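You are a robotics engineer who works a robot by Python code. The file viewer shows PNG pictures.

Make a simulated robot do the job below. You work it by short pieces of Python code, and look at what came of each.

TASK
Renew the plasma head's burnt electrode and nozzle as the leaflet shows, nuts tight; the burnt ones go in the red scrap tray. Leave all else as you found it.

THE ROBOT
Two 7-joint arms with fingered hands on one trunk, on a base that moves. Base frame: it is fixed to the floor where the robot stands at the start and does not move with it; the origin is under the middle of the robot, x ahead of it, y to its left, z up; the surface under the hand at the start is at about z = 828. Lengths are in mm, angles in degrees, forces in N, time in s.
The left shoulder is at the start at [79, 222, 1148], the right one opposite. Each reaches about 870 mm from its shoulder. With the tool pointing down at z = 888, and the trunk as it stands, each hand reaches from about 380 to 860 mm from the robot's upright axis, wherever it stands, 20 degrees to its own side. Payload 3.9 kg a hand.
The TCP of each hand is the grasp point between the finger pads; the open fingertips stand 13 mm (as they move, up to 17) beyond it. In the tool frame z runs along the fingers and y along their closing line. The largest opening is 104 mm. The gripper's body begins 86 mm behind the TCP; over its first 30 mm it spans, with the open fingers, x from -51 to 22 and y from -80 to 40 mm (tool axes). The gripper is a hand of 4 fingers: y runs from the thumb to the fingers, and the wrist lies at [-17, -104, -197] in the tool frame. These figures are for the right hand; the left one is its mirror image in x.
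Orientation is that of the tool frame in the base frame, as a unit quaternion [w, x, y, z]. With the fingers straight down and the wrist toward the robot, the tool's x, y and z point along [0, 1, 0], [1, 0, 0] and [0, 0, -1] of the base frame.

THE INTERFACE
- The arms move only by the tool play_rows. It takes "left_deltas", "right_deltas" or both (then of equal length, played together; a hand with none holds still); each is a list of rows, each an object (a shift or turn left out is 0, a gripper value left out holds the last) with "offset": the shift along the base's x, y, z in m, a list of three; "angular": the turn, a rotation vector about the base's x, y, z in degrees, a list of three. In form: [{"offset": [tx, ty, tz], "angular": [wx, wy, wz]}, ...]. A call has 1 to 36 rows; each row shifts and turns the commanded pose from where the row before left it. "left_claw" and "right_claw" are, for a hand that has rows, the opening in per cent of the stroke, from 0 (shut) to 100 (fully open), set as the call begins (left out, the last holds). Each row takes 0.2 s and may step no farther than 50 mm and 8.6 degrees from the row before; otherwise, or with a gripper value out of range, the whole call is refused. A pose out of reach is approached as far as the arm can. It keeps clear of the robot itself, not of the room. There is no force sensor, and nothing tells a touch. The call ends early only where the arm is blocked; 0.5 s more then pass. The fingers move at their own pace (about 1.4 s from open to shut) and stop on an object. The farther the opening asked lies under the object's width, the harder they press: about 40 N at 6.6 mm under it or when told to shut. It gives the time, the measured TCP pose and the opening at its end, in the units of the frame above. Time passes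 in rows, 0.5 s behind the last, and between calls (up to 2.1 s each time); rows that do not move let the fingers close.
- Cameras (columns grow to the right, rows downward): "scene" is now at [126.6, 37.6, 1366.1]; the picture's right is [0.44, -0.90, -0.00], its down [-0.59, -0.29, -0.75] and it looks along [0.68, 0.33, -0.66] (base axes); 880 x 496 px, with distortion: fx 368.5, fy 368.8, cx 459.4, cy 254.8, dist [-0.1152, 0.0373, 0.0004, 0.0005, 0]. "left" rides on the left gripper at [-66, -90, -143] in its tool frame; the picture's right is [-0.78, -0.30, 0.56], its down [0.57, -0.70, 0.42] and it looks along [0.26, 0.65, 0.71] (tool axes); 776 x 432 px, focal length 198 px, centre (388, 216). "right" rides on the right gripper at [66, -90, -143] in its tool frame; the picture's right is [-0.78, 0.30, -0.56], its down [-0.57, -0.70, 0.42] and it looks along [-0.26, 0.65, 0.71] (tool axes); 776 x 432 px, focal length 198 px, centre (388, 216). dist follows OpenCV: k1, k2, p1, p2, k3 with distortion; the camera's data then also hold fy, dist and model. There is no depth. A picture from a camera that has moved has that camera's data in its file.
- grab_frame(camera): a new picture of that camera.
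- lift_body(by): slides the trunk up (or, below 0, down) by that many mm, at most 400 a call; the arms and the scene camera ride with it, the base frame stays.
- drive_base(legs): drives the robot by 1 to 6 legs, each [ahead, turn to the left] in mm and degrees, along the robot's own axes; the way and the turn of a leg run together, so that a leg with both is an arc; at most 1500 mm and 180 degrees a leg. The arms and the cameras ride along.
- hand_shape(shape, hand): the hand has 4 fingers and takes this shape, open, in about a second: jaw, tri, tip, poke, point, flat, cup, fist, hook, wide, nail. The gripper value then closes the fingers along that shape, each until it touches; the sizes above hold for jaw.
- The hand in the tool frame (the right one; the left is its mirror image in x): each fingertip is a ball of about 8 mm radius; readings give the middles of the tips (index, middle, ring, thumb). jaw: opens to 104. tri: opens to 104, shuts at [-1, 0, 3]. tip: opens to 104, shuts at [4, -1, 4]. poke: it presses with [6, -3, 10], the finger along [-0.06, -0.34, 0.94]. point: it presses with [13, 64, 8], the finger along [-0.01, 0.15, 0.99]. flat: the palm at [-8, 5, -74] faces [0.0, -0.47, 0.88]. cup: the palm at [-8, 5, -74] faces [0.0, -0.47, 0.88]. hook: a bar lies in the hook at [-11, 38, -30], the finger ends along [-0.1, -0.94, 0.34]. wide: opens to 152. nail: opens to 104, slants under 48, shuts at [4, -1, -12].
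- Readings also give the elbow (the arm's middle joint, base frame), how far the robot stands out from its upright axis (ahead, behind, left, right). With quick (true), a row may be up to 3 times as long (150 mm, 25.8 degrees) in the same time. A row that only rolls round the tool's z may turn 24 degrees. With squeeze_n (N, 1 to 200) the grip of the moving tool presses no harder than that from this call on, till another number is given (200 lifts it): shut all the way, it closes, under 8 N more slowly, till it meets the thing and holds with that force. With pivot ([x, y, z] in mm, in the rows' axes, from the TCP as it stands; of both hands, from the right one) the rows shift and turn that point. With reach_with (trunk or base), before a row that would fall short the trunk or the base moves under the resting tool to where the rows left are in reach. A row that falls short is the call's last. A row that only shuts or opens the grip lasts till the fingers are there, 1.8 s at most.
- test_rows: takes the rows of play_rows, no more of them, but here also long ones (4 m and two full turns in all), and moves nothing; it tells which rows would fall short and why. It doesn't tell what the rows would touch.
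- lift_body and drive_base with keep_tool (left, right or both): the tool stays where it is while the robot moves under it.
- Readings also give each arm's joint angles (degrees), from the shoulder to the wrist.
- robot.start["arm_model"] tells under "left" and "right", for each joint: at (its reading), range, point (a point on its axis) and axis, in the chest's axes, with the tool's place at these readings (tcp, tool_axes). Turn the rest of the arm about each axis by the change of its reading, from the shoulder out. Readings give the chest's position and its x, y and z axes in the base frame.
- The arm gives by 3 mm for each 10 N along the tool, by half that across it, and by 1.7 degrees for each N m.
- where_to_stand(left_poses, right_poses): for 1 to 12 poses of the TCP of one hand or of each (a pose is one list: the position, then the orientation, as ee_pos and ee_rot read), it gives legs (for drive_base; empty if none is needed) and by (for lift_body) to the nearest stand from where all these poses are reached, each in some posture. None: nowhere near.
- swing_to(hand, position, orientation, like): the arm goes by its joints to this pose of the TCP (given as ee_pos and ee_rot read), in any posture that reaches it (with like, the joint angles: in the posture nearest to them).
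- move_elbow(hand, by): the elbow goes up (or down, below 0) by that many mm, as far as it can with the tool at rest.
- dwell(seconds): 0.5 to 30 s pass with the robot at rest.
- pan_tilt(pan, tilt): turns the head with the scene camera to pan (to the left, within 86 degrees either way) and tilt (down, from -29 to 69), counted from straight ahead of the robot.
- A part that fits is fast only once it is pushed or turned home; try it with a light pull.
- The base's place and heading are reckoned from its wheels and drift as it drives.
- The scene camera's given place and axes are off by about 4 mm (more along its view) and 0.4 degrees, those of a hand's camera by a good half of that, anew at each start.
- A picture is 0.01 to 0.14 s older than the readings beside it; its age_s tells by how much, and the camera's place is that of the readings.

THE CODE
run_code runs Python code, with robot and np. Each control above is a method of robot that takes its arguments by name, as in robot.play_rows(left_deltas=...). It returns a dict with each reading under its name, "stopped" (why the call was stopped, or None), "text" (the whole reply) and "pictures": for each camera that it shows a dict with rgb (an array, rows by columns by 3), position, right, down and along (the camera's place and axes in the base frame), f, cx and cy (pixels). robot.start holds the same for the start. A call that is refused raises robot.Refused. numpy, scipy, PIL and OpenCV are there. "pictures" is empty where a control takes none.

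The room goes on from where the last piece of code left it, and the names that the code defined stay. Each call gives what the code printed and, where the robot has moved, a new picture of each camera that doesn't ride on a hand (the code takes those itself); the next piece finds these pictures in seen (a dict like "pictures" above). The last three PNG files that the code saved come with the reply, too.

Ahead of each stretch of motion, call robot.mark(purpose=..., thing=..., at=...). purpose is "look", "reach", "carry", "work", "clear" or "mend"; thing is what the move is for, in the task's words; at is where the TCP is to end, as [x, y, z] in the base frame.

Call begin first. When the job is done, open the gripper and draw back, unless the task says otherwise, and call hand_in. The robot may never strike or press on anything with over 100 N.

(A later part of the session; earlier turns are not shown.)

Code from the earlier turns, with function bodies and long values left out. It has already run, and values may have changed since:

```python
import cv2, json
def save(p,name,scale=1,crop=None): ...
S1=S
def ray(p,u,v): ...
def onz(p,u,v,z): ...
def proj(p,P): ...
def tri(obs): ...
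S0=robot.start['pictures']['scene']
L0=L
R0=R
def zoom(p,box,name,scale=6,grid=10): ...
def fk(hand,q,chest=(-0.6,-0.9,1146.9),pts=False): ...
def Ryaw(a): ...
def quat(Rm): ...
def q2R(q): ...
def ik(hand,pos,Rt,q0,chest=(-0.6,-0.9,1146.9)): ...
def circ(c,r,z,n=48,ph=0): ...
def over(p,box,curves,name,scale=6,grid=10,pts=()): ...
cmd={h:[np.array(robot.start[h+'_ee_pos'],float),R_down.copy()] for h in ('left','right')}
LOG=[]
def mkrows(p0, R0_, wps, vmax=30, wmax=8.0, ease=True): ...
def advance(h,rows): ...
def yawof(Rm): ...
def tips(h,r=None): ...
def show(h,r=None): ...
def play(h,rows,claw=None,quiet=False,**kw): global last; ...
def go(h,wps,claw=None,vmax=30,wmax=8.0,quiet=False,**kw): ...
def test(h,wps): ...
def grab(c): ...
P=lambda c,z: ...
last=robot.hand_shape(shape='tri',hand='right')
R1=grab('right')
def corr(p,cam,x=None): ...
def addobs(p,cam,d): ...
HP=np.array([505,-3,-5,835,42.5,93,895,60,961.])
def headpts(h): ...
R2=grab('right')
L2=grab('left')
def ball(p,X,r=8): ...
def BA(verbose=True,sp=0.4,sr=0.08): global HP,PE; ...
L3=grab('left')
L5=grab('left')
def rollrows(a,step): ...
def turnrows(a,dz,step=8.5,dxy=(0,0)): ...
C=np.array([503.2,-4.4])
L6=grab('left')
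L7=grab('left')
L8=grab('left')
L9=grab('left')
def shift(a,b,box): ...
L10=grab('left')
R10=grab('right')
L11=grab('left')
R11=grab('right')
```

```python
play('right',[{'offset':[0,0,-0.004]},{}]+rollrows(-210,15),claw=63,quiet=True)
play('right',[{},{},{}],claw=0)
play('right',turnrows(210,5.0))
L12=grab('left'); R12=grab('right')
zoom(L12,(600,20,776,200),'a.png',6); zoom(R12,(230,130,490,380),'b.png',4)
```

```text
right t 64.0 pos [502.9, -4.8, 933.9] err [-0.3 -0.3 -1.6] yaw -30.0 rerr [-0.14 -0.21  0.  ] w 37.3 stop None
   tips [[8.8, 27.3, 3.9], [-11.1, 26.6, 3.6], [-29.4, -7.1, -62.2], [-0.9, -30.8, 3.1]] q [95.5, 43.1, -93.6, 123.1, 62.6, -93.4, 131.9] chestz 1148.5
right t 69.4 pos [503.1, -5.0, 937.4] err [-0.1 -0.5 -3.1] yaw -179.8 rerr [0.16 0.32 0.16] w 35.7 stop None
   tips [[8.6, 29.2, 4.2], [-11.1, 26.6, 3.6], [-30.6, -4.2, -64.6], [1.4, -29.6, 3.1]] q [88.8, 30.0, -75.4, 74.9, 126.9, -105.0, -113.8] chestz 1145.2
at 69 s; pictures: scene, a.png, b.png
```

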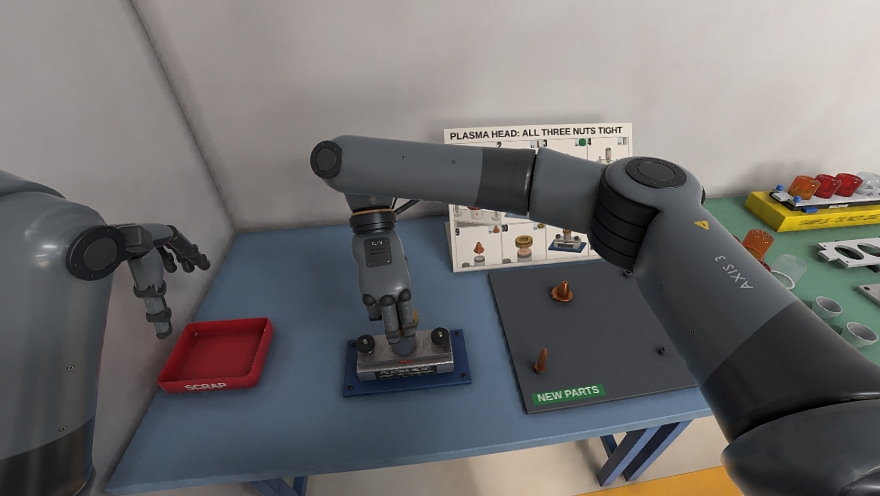

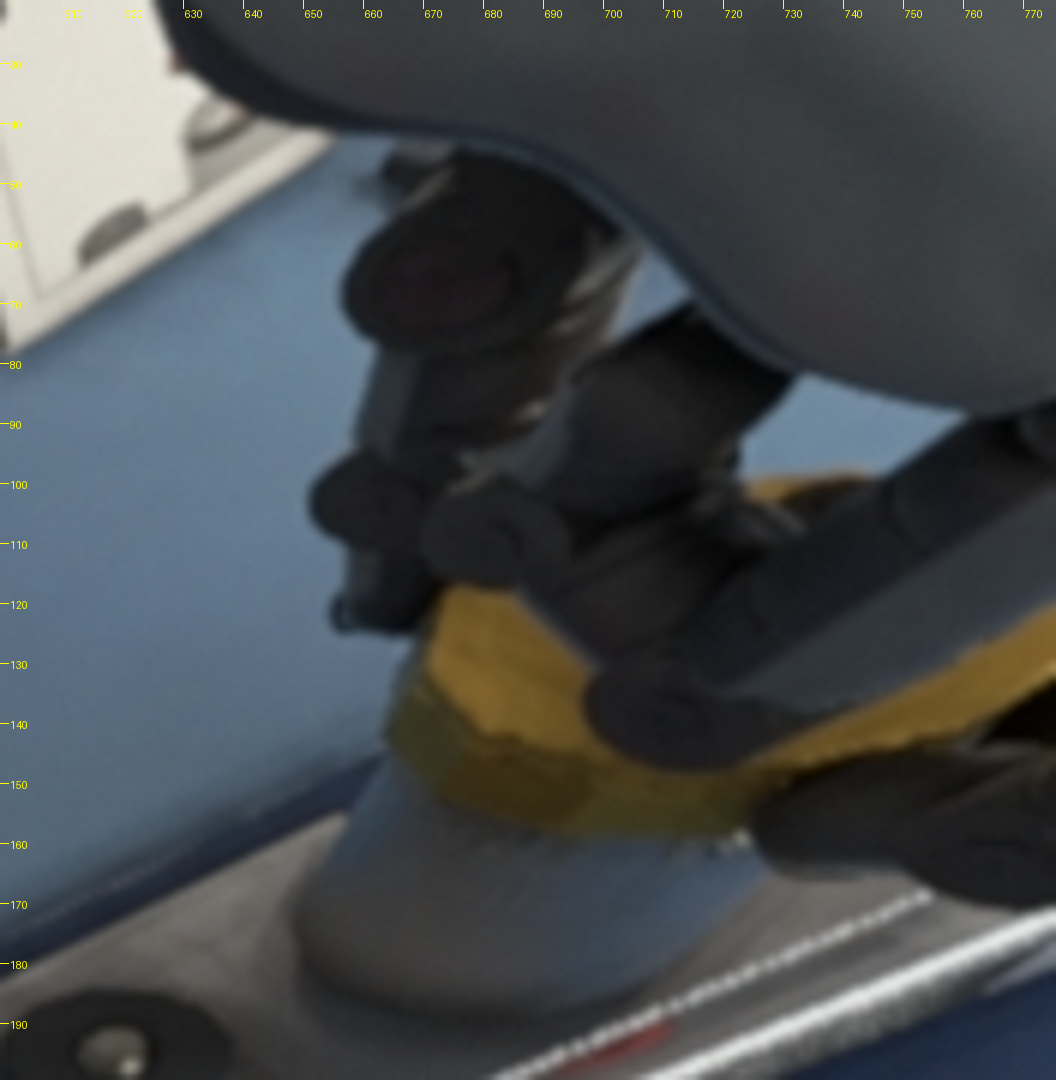

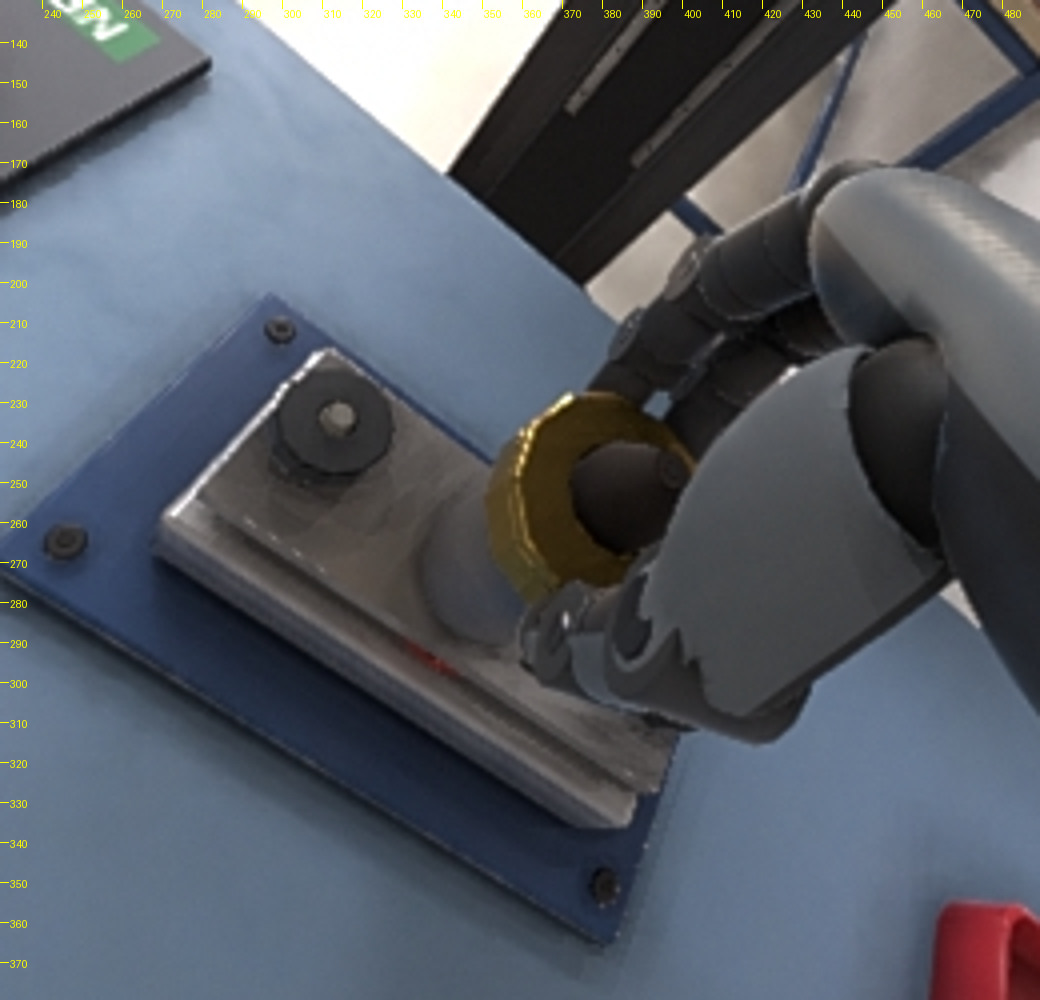

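```python
robot.mark(purpose="carry",thing="brass nozzle nut",at=[625,-115,840])
go('right',[(P(C,955),Ryaw(180),6),(P(C,995),Ryaw(165),15)])
R13=grab('right'); L13=grab('left'); S13=grab('scene')
zoom(R13,(230,130,490,400),'a.png',4); zoom(L13,(600,20,776,200),'b.png',6)
cS1=corr(S1,'scene');cS0=corr(S0,'scene');cL0=corr(L0,'left');cR0=corr(R0,'right');cR1=corr(R1,'right');cR2=corr(R2,'right')
print('plate FL bottom',tri([(cS1,342.8,397.3),(cS0,510,370.5),(cL0,604.5,271),(cR1,226.6,283.5),(cR2,228.8,268)]))
print('plate FR bottom',tri([(cS1,470.5,383.6),(cS0,635,428.8),(cR0,130.5,302.5),(cR1,363.5,364)]))
zoom(S13,(330,250,480,405),'c.png',7)
```

```text
right t 70.9 pos [502.0, -5.2, 992.1] err [-1.2 -0.8 -2.9] yaw 164.9 rerr [-0.07  0.09 -0.11] w 35.7 stop None
   tips [[8.6, 29.2, 4.2], [-11.1, 26.6, 3.6], [-30.6, -4.2, -64.6], [1.4, -29.6, 3.1]] q [92.1, 36.4, -72.7, 78.7, 133.4, -100.8, -99.1] chestz 1147.0
plate FL bottom (array([456.85, 103.13, 822.5 ]), [0.2, 0.8, 0.1, 1.4, 2.1])
plate FR bottom (array([ 440.56, -104.85,  825.39]), [1.9, 1.2, 1.1, 2.8])
at 71 s; pictures: scene, a.png, b.png, c.png
```

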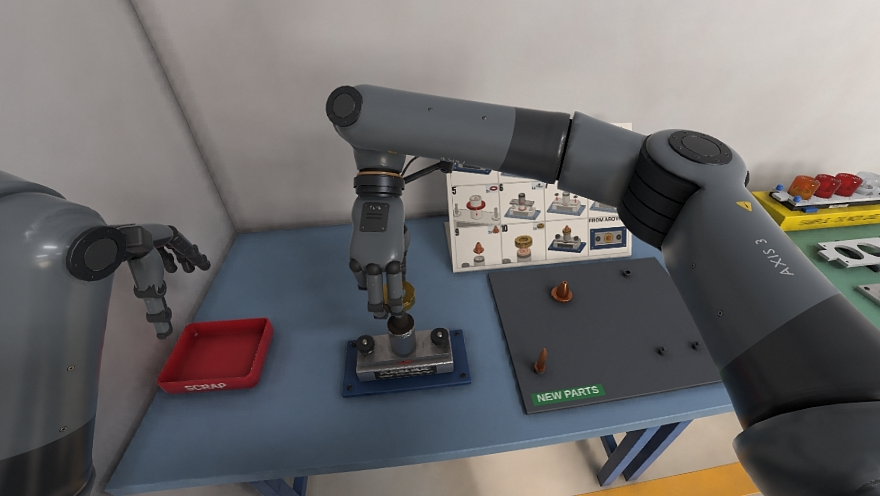

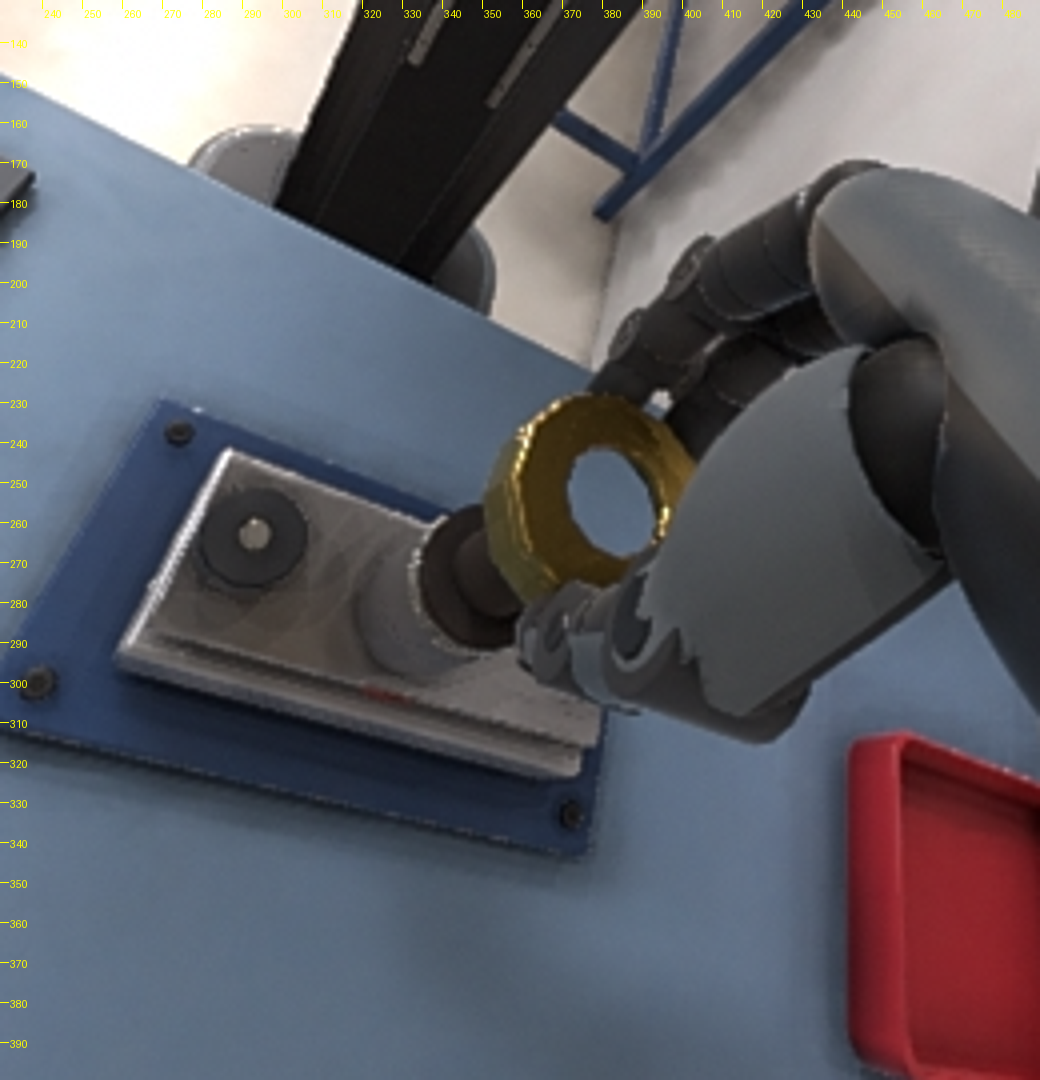

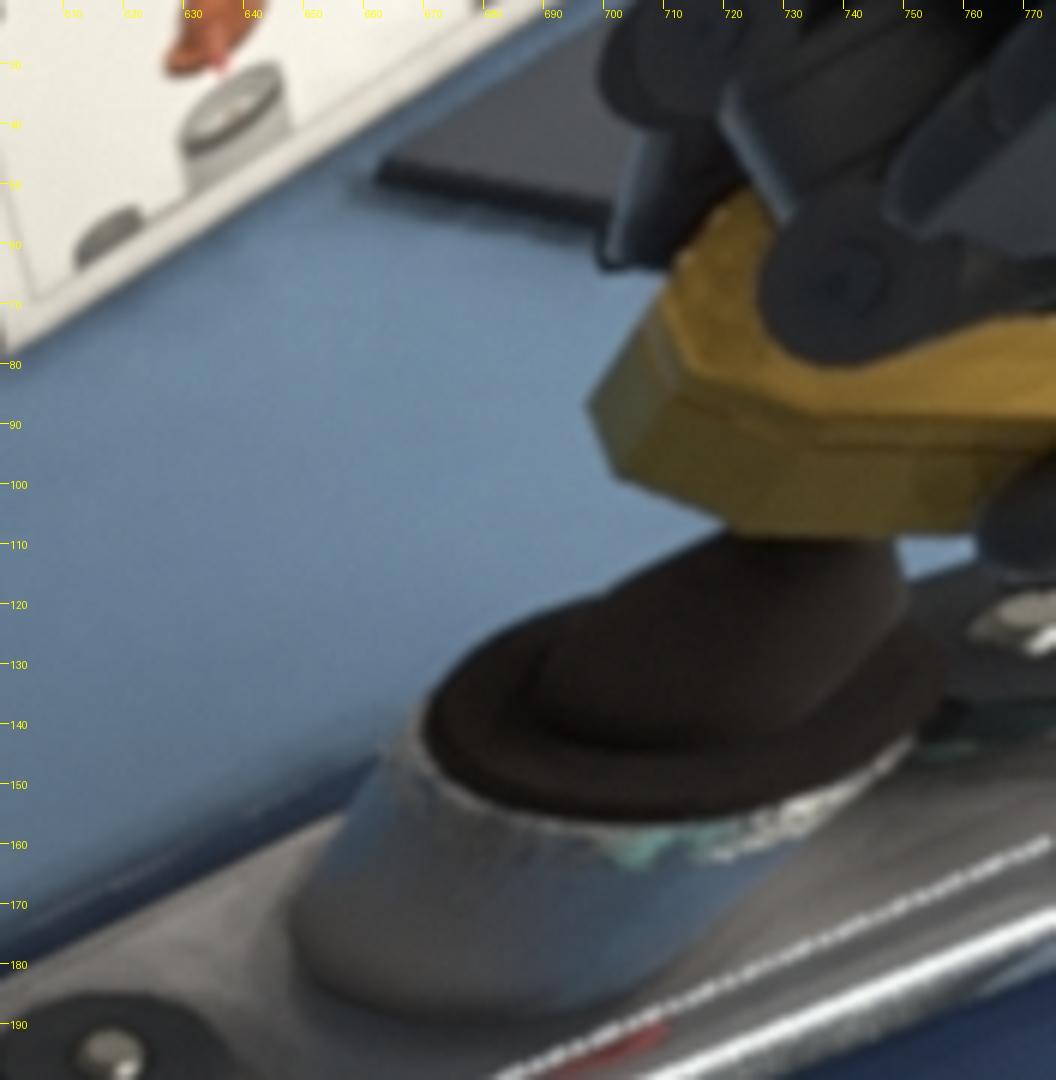

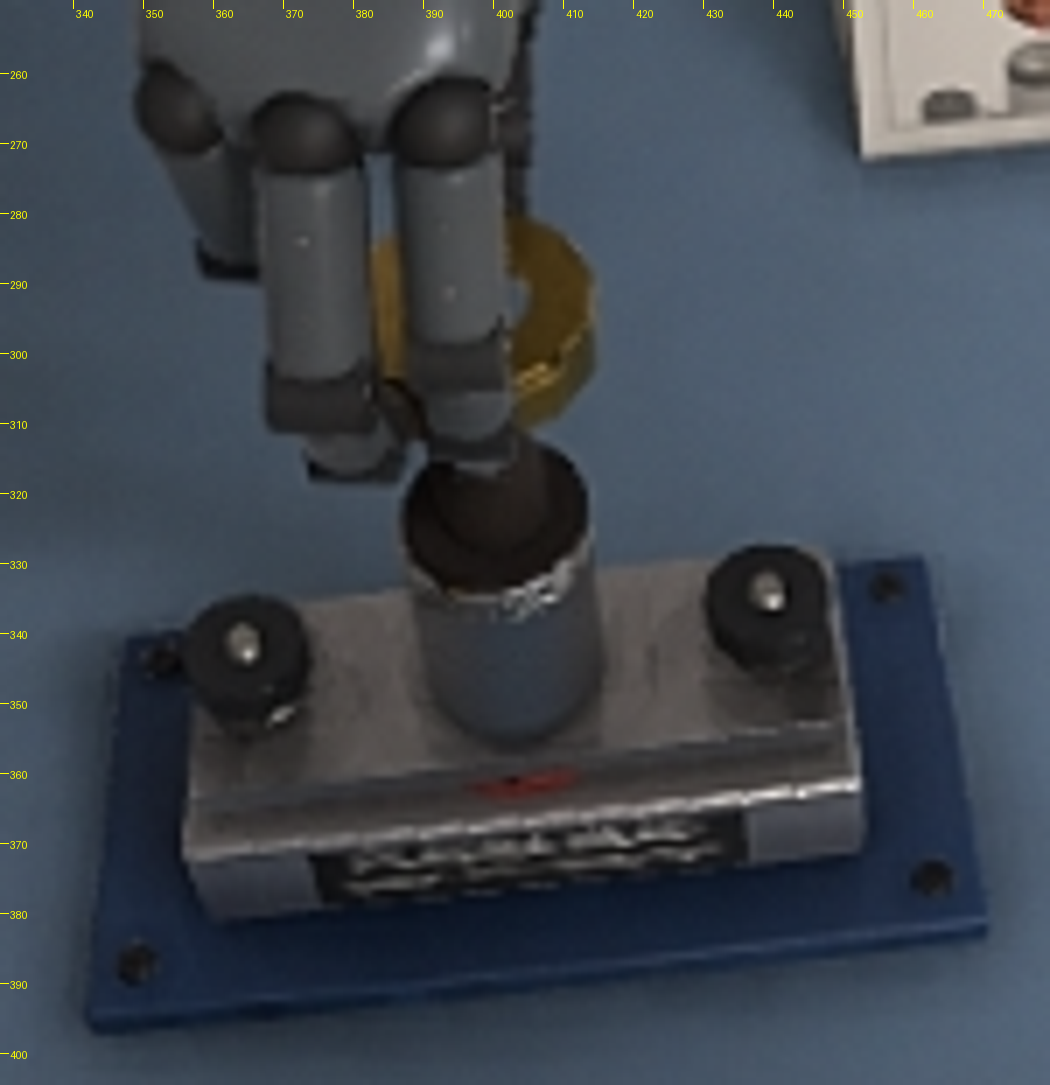

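```python
PB=np.array([630.,-115.])
go('right',[(P((590,-80),940),Ryaw(100),30,8.5),(P(PB,870),Ryaw(80),25),(P(PB,845),Ryaw(80),10),(P(PB,838.5),Ryaw(80),4)])
R14=grab('right'); L14=grab('left'); S14=grab('scene')
zoom(R14,(300,170,460,330),'a.png',6); zoom(S14,(400,230,500,330),'c.png',9); zoom(L14,(600,20,776,200),'b.png',6)
```

```text
right t 74.7 pos [631.3, -114.1, 835.1] err [ 1.3  0.9 -3.4] yaw 80.1 rerr [ 0.1  -0.12  0.13] w 35.8 stop None
   tips [[8.6, 29.2, 4.2], [-11.1, 26.6, 3.6], [-30.6, -4.2, -64.6], [0.5, -29.8, 2.9]] q [78.8, 53.2, -86.9, 80.3, 125.0, -46.7, -54.1] chestz 1144.5
at 75 s; pictures: scene, a.png, c.png, b.png
```

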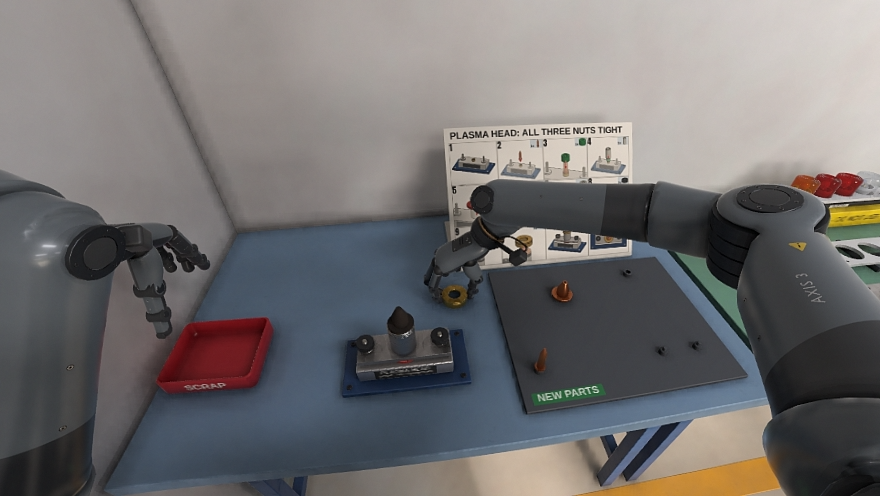

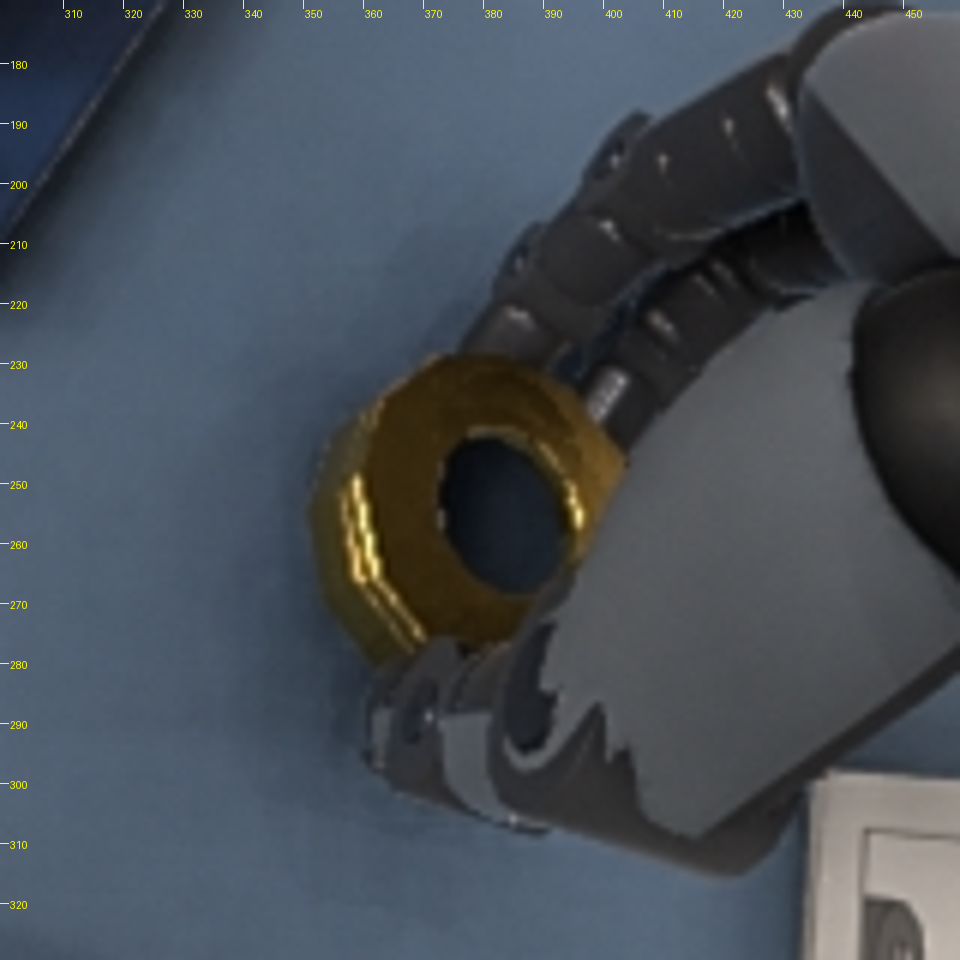

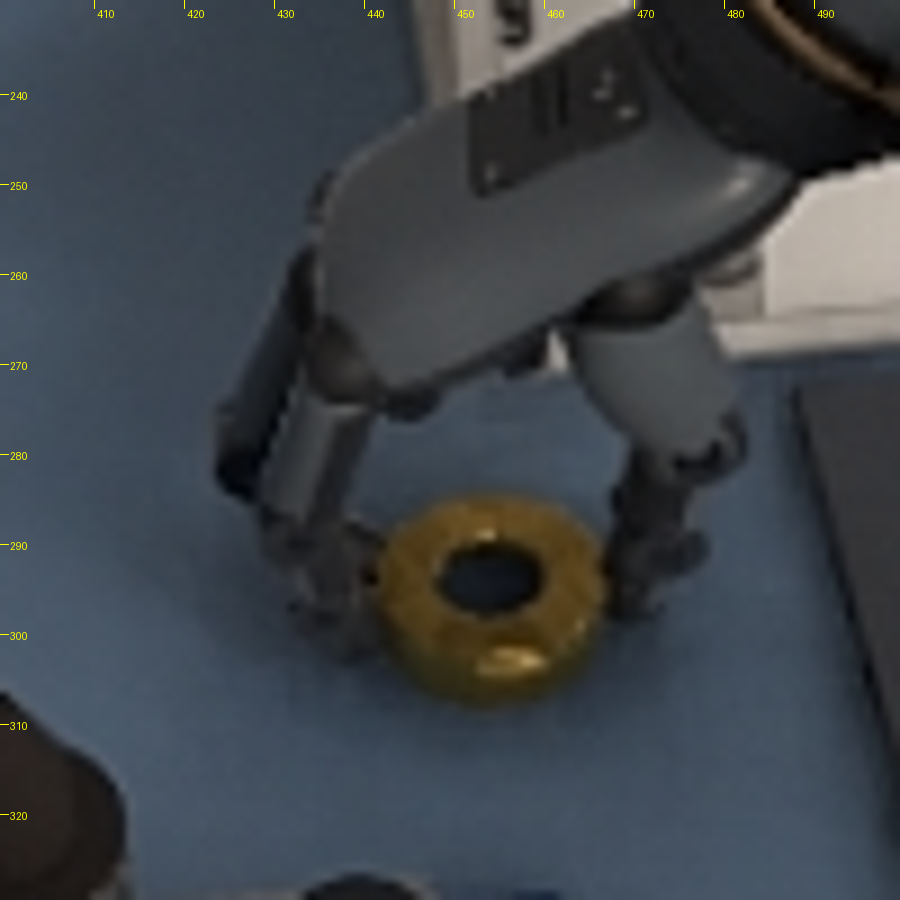

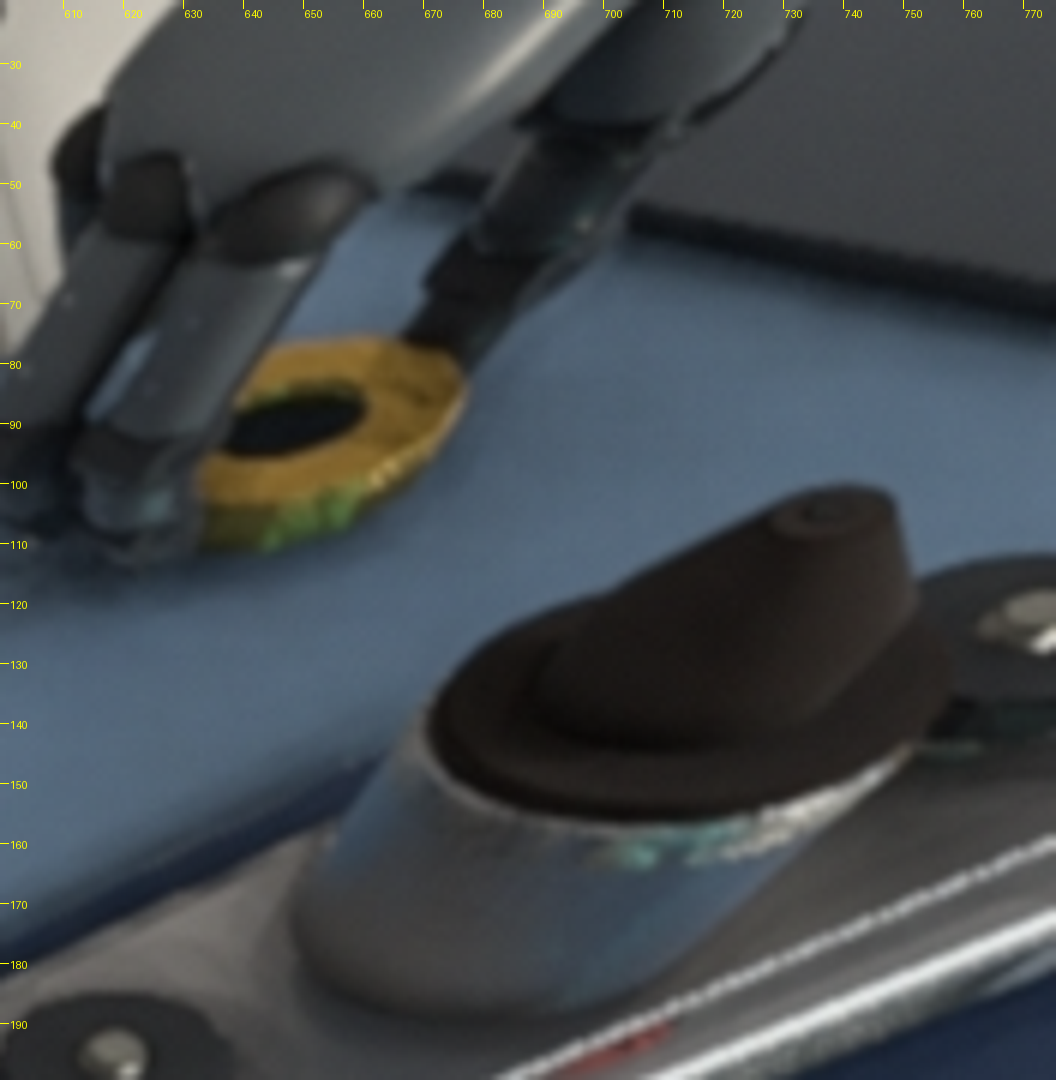

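```python
import re,ast
def cmdpose(h,n=5):
    acc=[]
    for i in range(n):
        o=(i-(n-1)/2)/n
        t=robot.test_rows(**{h+'_deltas':[{'offset':[o/1000]*3}]})
        a=np.array(ast.literal_eval(t['text'][t['text'].index('[['):t['text'].index(']]')+2]))
        acc.append(a-o)
    a=np.mean(acc,0)-np.array(last[h+'_fingertips'])@cmd[h][1].T
    return a.mean(0)
print(cmdpose('right'),cmd['right'][0],last['right_ee_pos'])
print(cmdpose('left'),cmd['left'][0],last['left_ee_pos'])
play('right',[{'offset':[0,0,-0.002]}])
```

```text
[ 630.08 -115.45  836.17] [ 630.  -115.   838.5] [631.3, -114.1, 835.1]
[ 517.05  275.17 1036.72] [ 517.2  275.2 1036.4] [517.3, 275.2, 1037.0]
right t 75.4 pos [630.9, -115.1, 834.1] err [ 0.9 -0.1 -2.4] yaw 80.0 rerr [ 0.1  -0.12  0.02] w 35.8 stop None
   tips [[8.6, 29.2, 4.2], [-11.1, 26.6, 3.6], [-30.6, -4.2, -64.6], [0.5, -29.8, 2.9]] q [78.6, 53.1, -86.8, 80.2, 124.9, -46.6, -54.2] chestz 1144.5
at 75 s; pictures: scene
```

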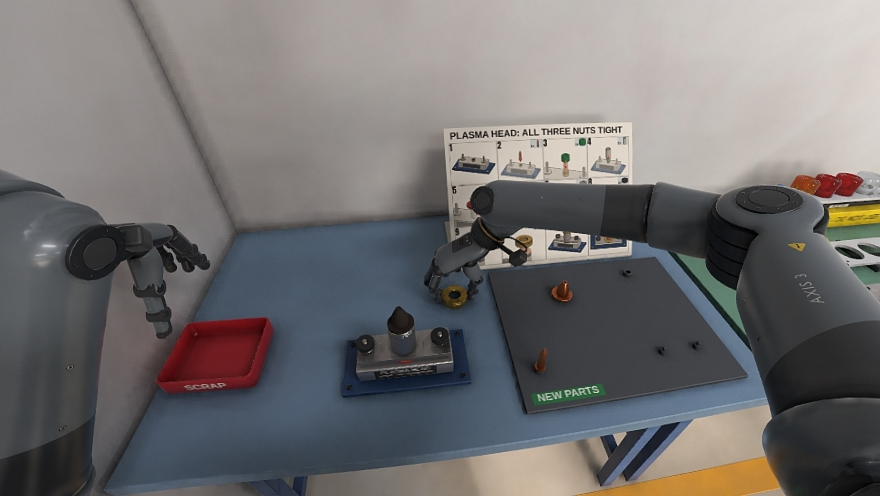

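```python
cmd['right'][0]=np.array([630.1,-115.4,834.2])
play('right',[{'offset':[0,0,-0.002]}])
R15=grab('right'); zoom(R15,(300,170,460,330),'a.png',6)
```

```text
right t 76.0 pos [630.4, -113.8, 833.0] err [0.3 1.6 0.8] yaw 80.0 rerr [ 0.09 -0.24  0.02] w 35.8 stop None
   tips [[8.6, 29.2, 4.2], [-11.1, 26.6, 3.6], [-30.6, -4.2, -64.6], [0.5, -29.8, 2.9]] q [78.5, 53.2, -86.9, 80.5, 124.7, -46.4, -54.1] chestz 1144.6
at 76 s; pictures: scene, a.png
```

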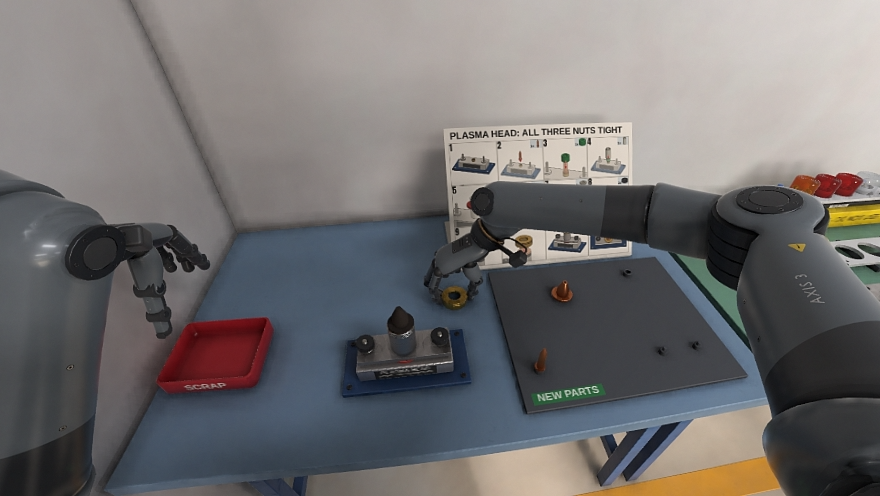

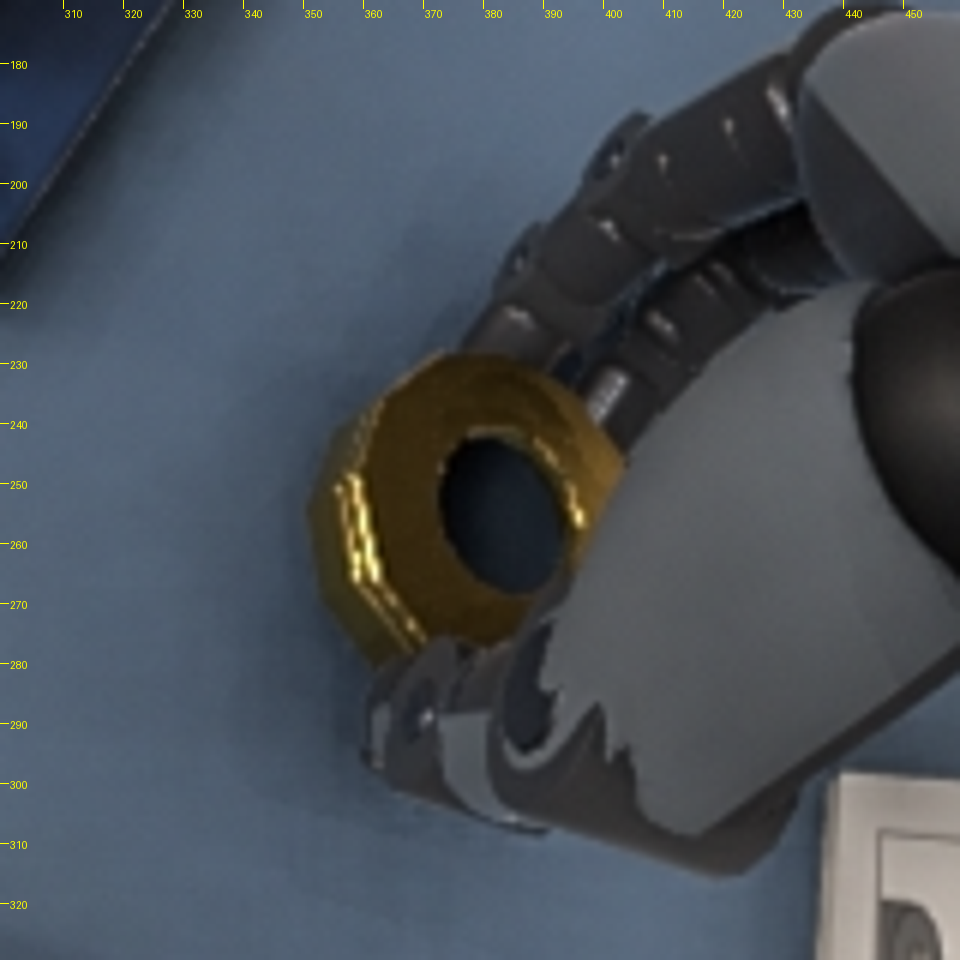

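```python
play('right',[{'offset':[0,0,-0.002]}])
R16=grab('right'); print(shift(R14,R15,(425,290,460,330)),shift(R15,R16,(425,290,460,330)),shift(R15,R16,(345,225,400,285)))
```

```text
right t 76.5 pos [630.4, -114.0, 832.9] err [0.3 1.4 2.7] yaw 80.0 rerr [ 0.21 -0.25  0.02] w 35.4 stop None
   tips [[8.6, 29.2, 4.2], [-11.1, 26.6, 3.6], [-30.6, -4.2, -64.6], [0.5, -29.8, 2.9]] q [78.3, 53.2, -86.7, 80.3, 124.8, -46.4, -54.3] chestz 1144.7
(array([2.43, 0.17], dtype=float32), 0.975) (array([ 0.11, -0.18], dtype=float32), 0.998) (array([-0.02, -0.15], dtype=float32), 0.99)
at 76 s; pictures: scene
```

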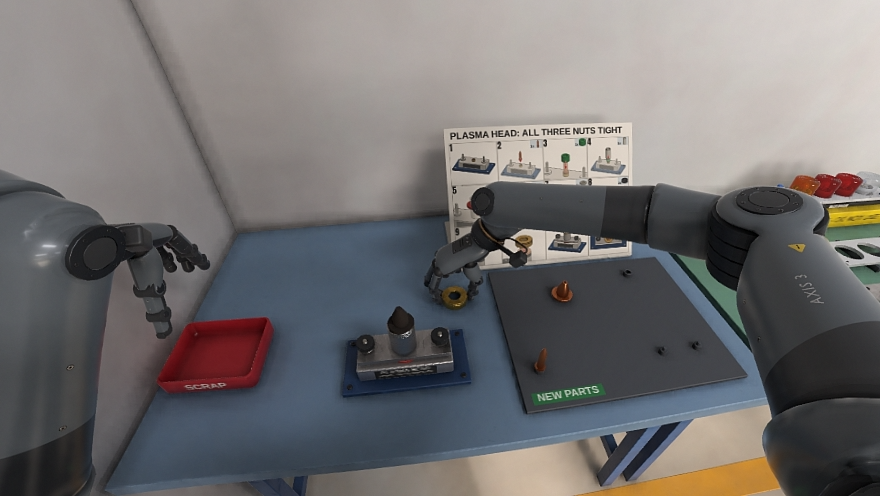

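```python
PARK={'brass':(cmd['right'][0].copy(),80,832.9)}
robot.mark(purpose="clear",thing="brass nozzle nut",at=[630,-115,870])
play('right',[{'offset':[0,0,0.003]}],quiet=True)
play('right',[{},{},{'offset':[0,0,0.008]},{'offset':[0,0,0.02]}],claw=62,quiet=True)
R17=grab('right')
SR=headpts(HP)['studR'][:2]; SL=headpts(HP)['studL'][:2]; print(SR,SL)
robot.mark(purpose="reach",thing="right thumb nut",at=[498,-64,890])
go('right',[(P((600,-115),915),Ryaw(55),30,8.5),(P(SR+[0,-3],935),Ryaw(-20),30,8.5)],claw=42)
R18=grab('right'); L18=grab('left'); S18=grab('scene')
save(R17,'a.png',2); zoom(R18,(260,170,460,370),'b.png',6); save(L18,'c.png',2)
```

```text
[498.43 -64.16] [507.76  54.95]
right t 82.2 pos [497.8, -68.1, 934.3] err [-0.63 -0.94 -0.7 ] yaw -20.0 rerr [-0.19 -0.13 -0.04] w 43.0 stop None
   tips [[7.9, 30.0, 4.3], [-10.3, 29.4, 4.2], [-29.3, -6.5, -54.5], [0.1, -29.0, 3.5]] q [100.9, 59.1, -103.6, 134.3, 56.4, -80.3, 122.8] chestz 1146.4
at 82 s; pictures: scene, a.png, b.png, c.png
```

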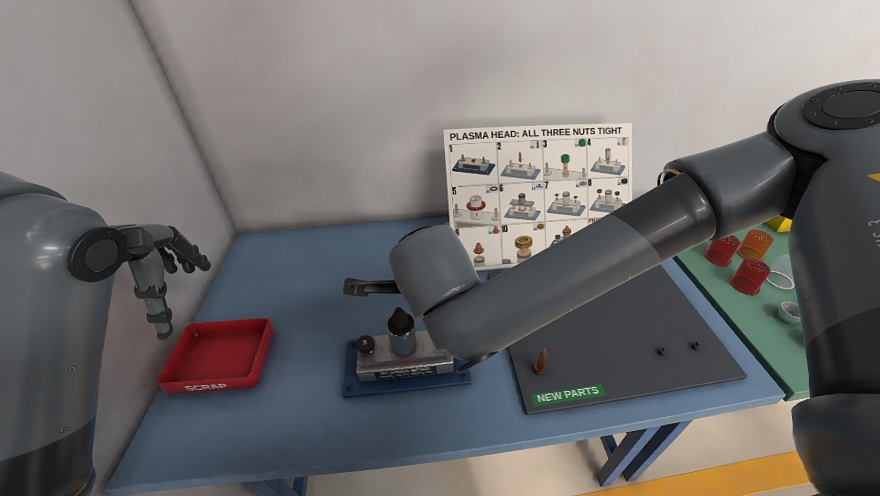

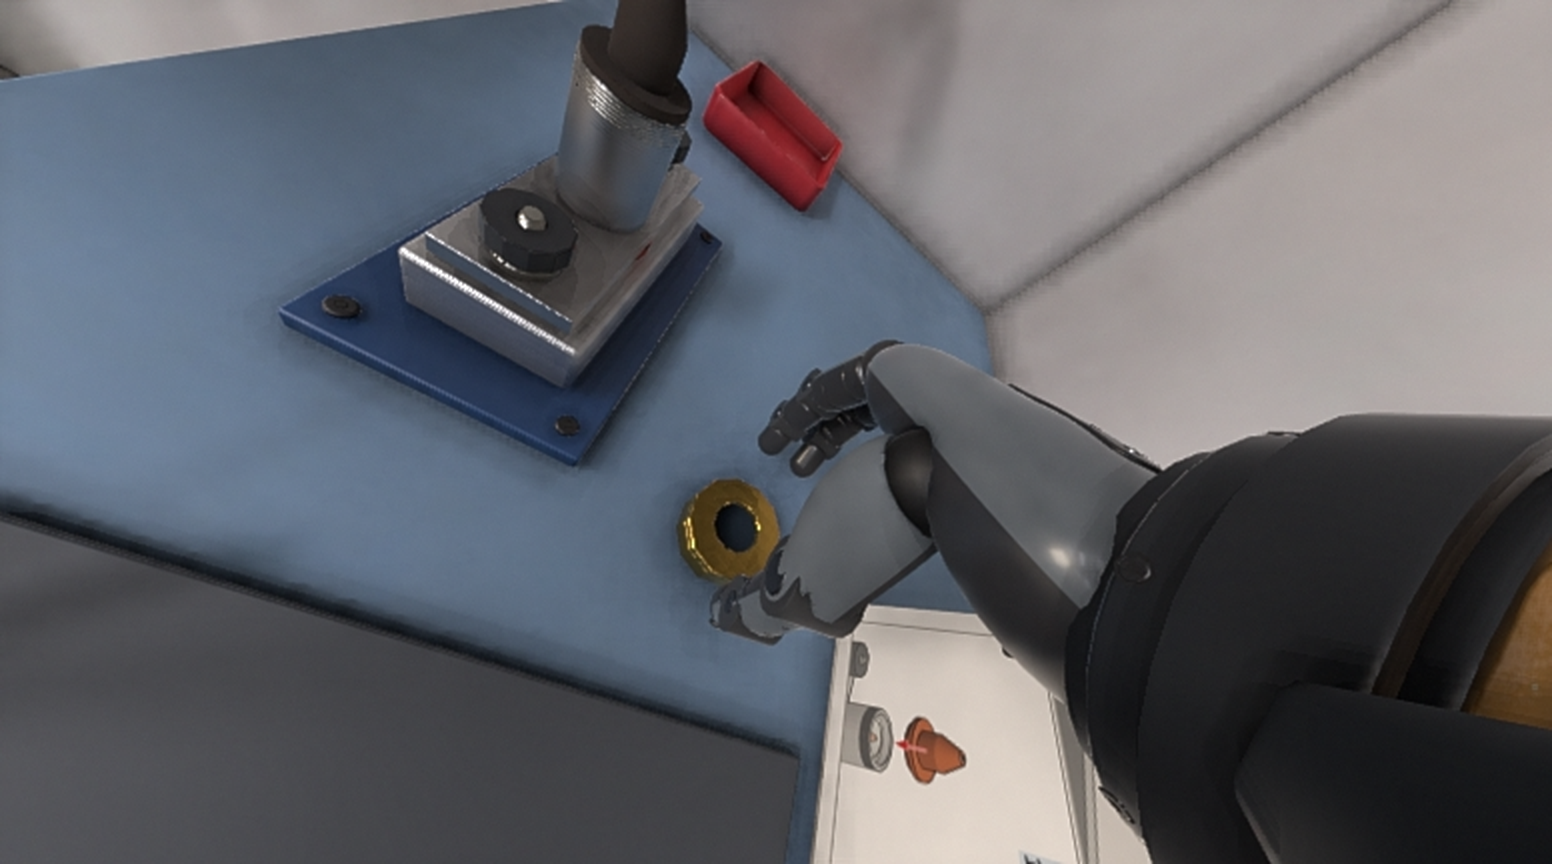

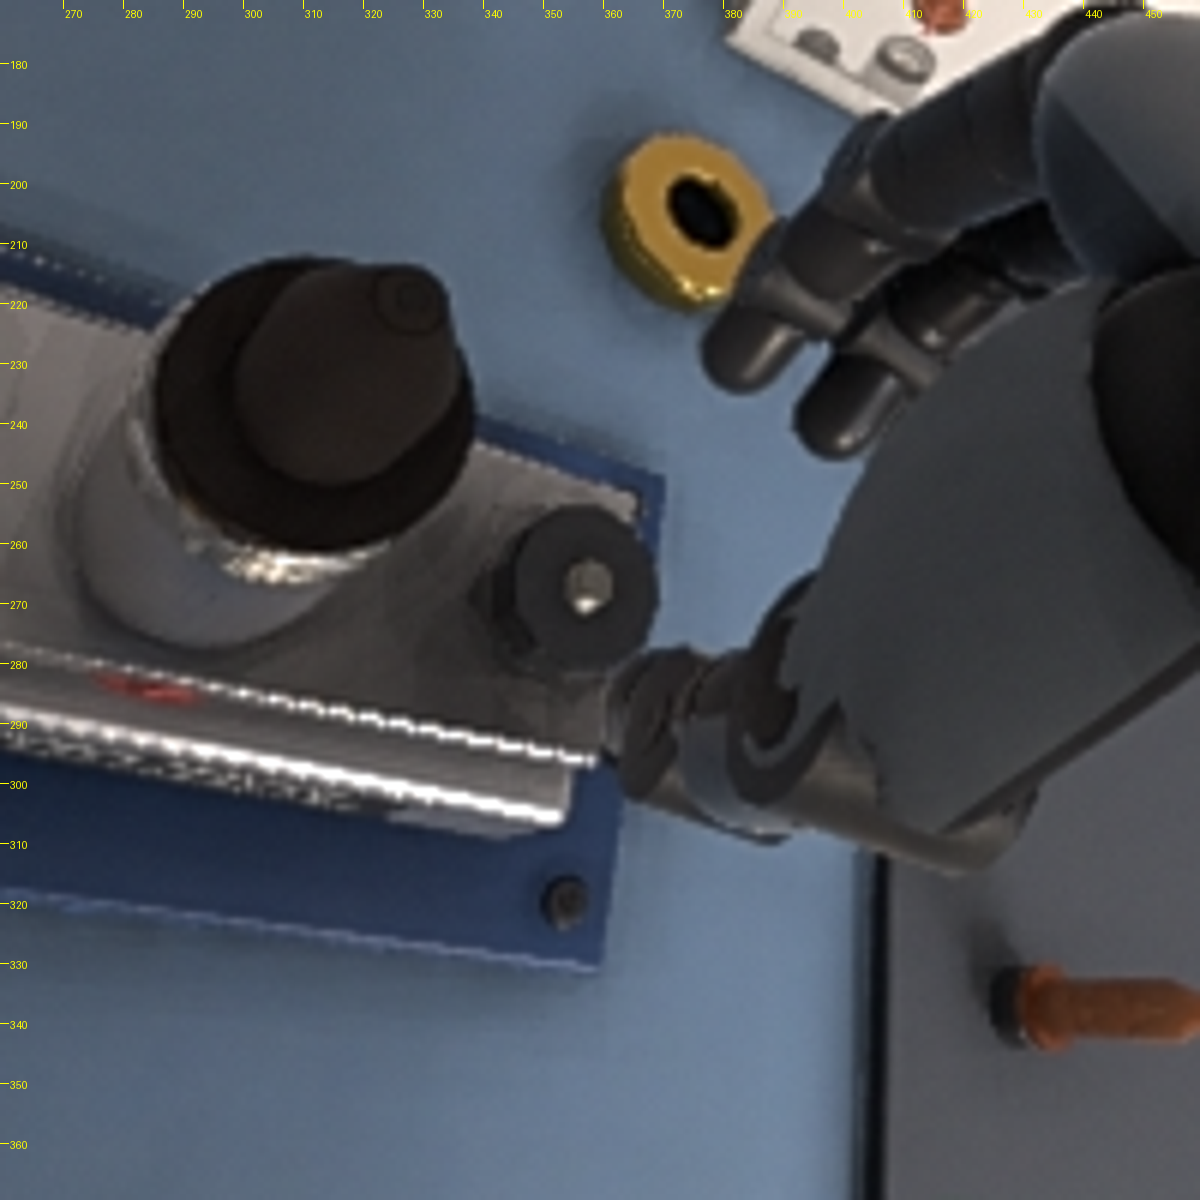

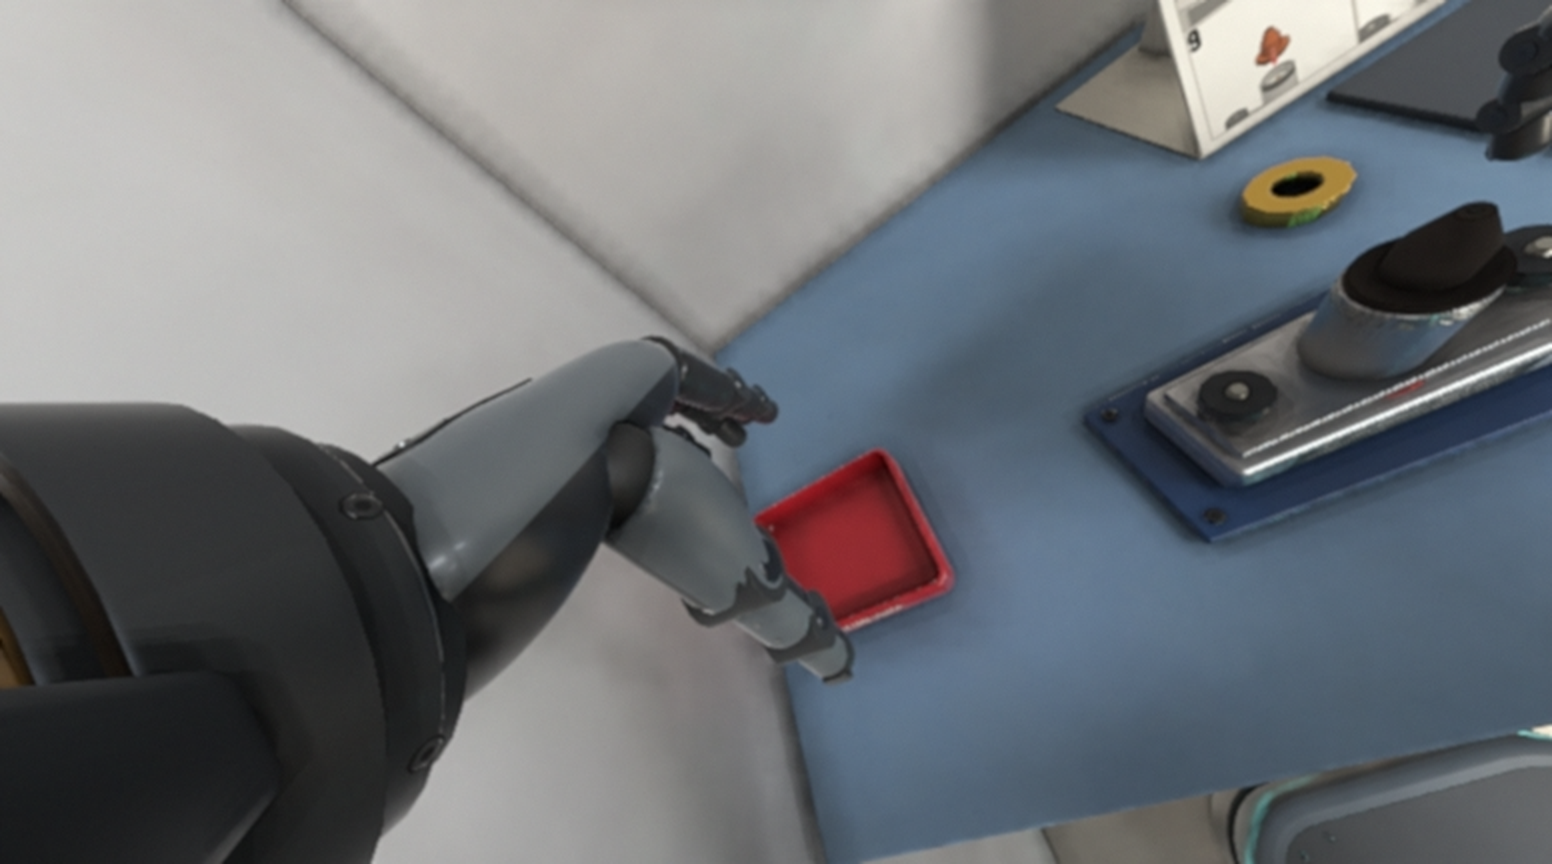

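```python
zoom(R17,(135,0,365,240),'a.png',5)
zoom(R17,(225,85,300,150),'b.png',14,5)
```

```text
at 82 s; pictures: a.png, b.png
```

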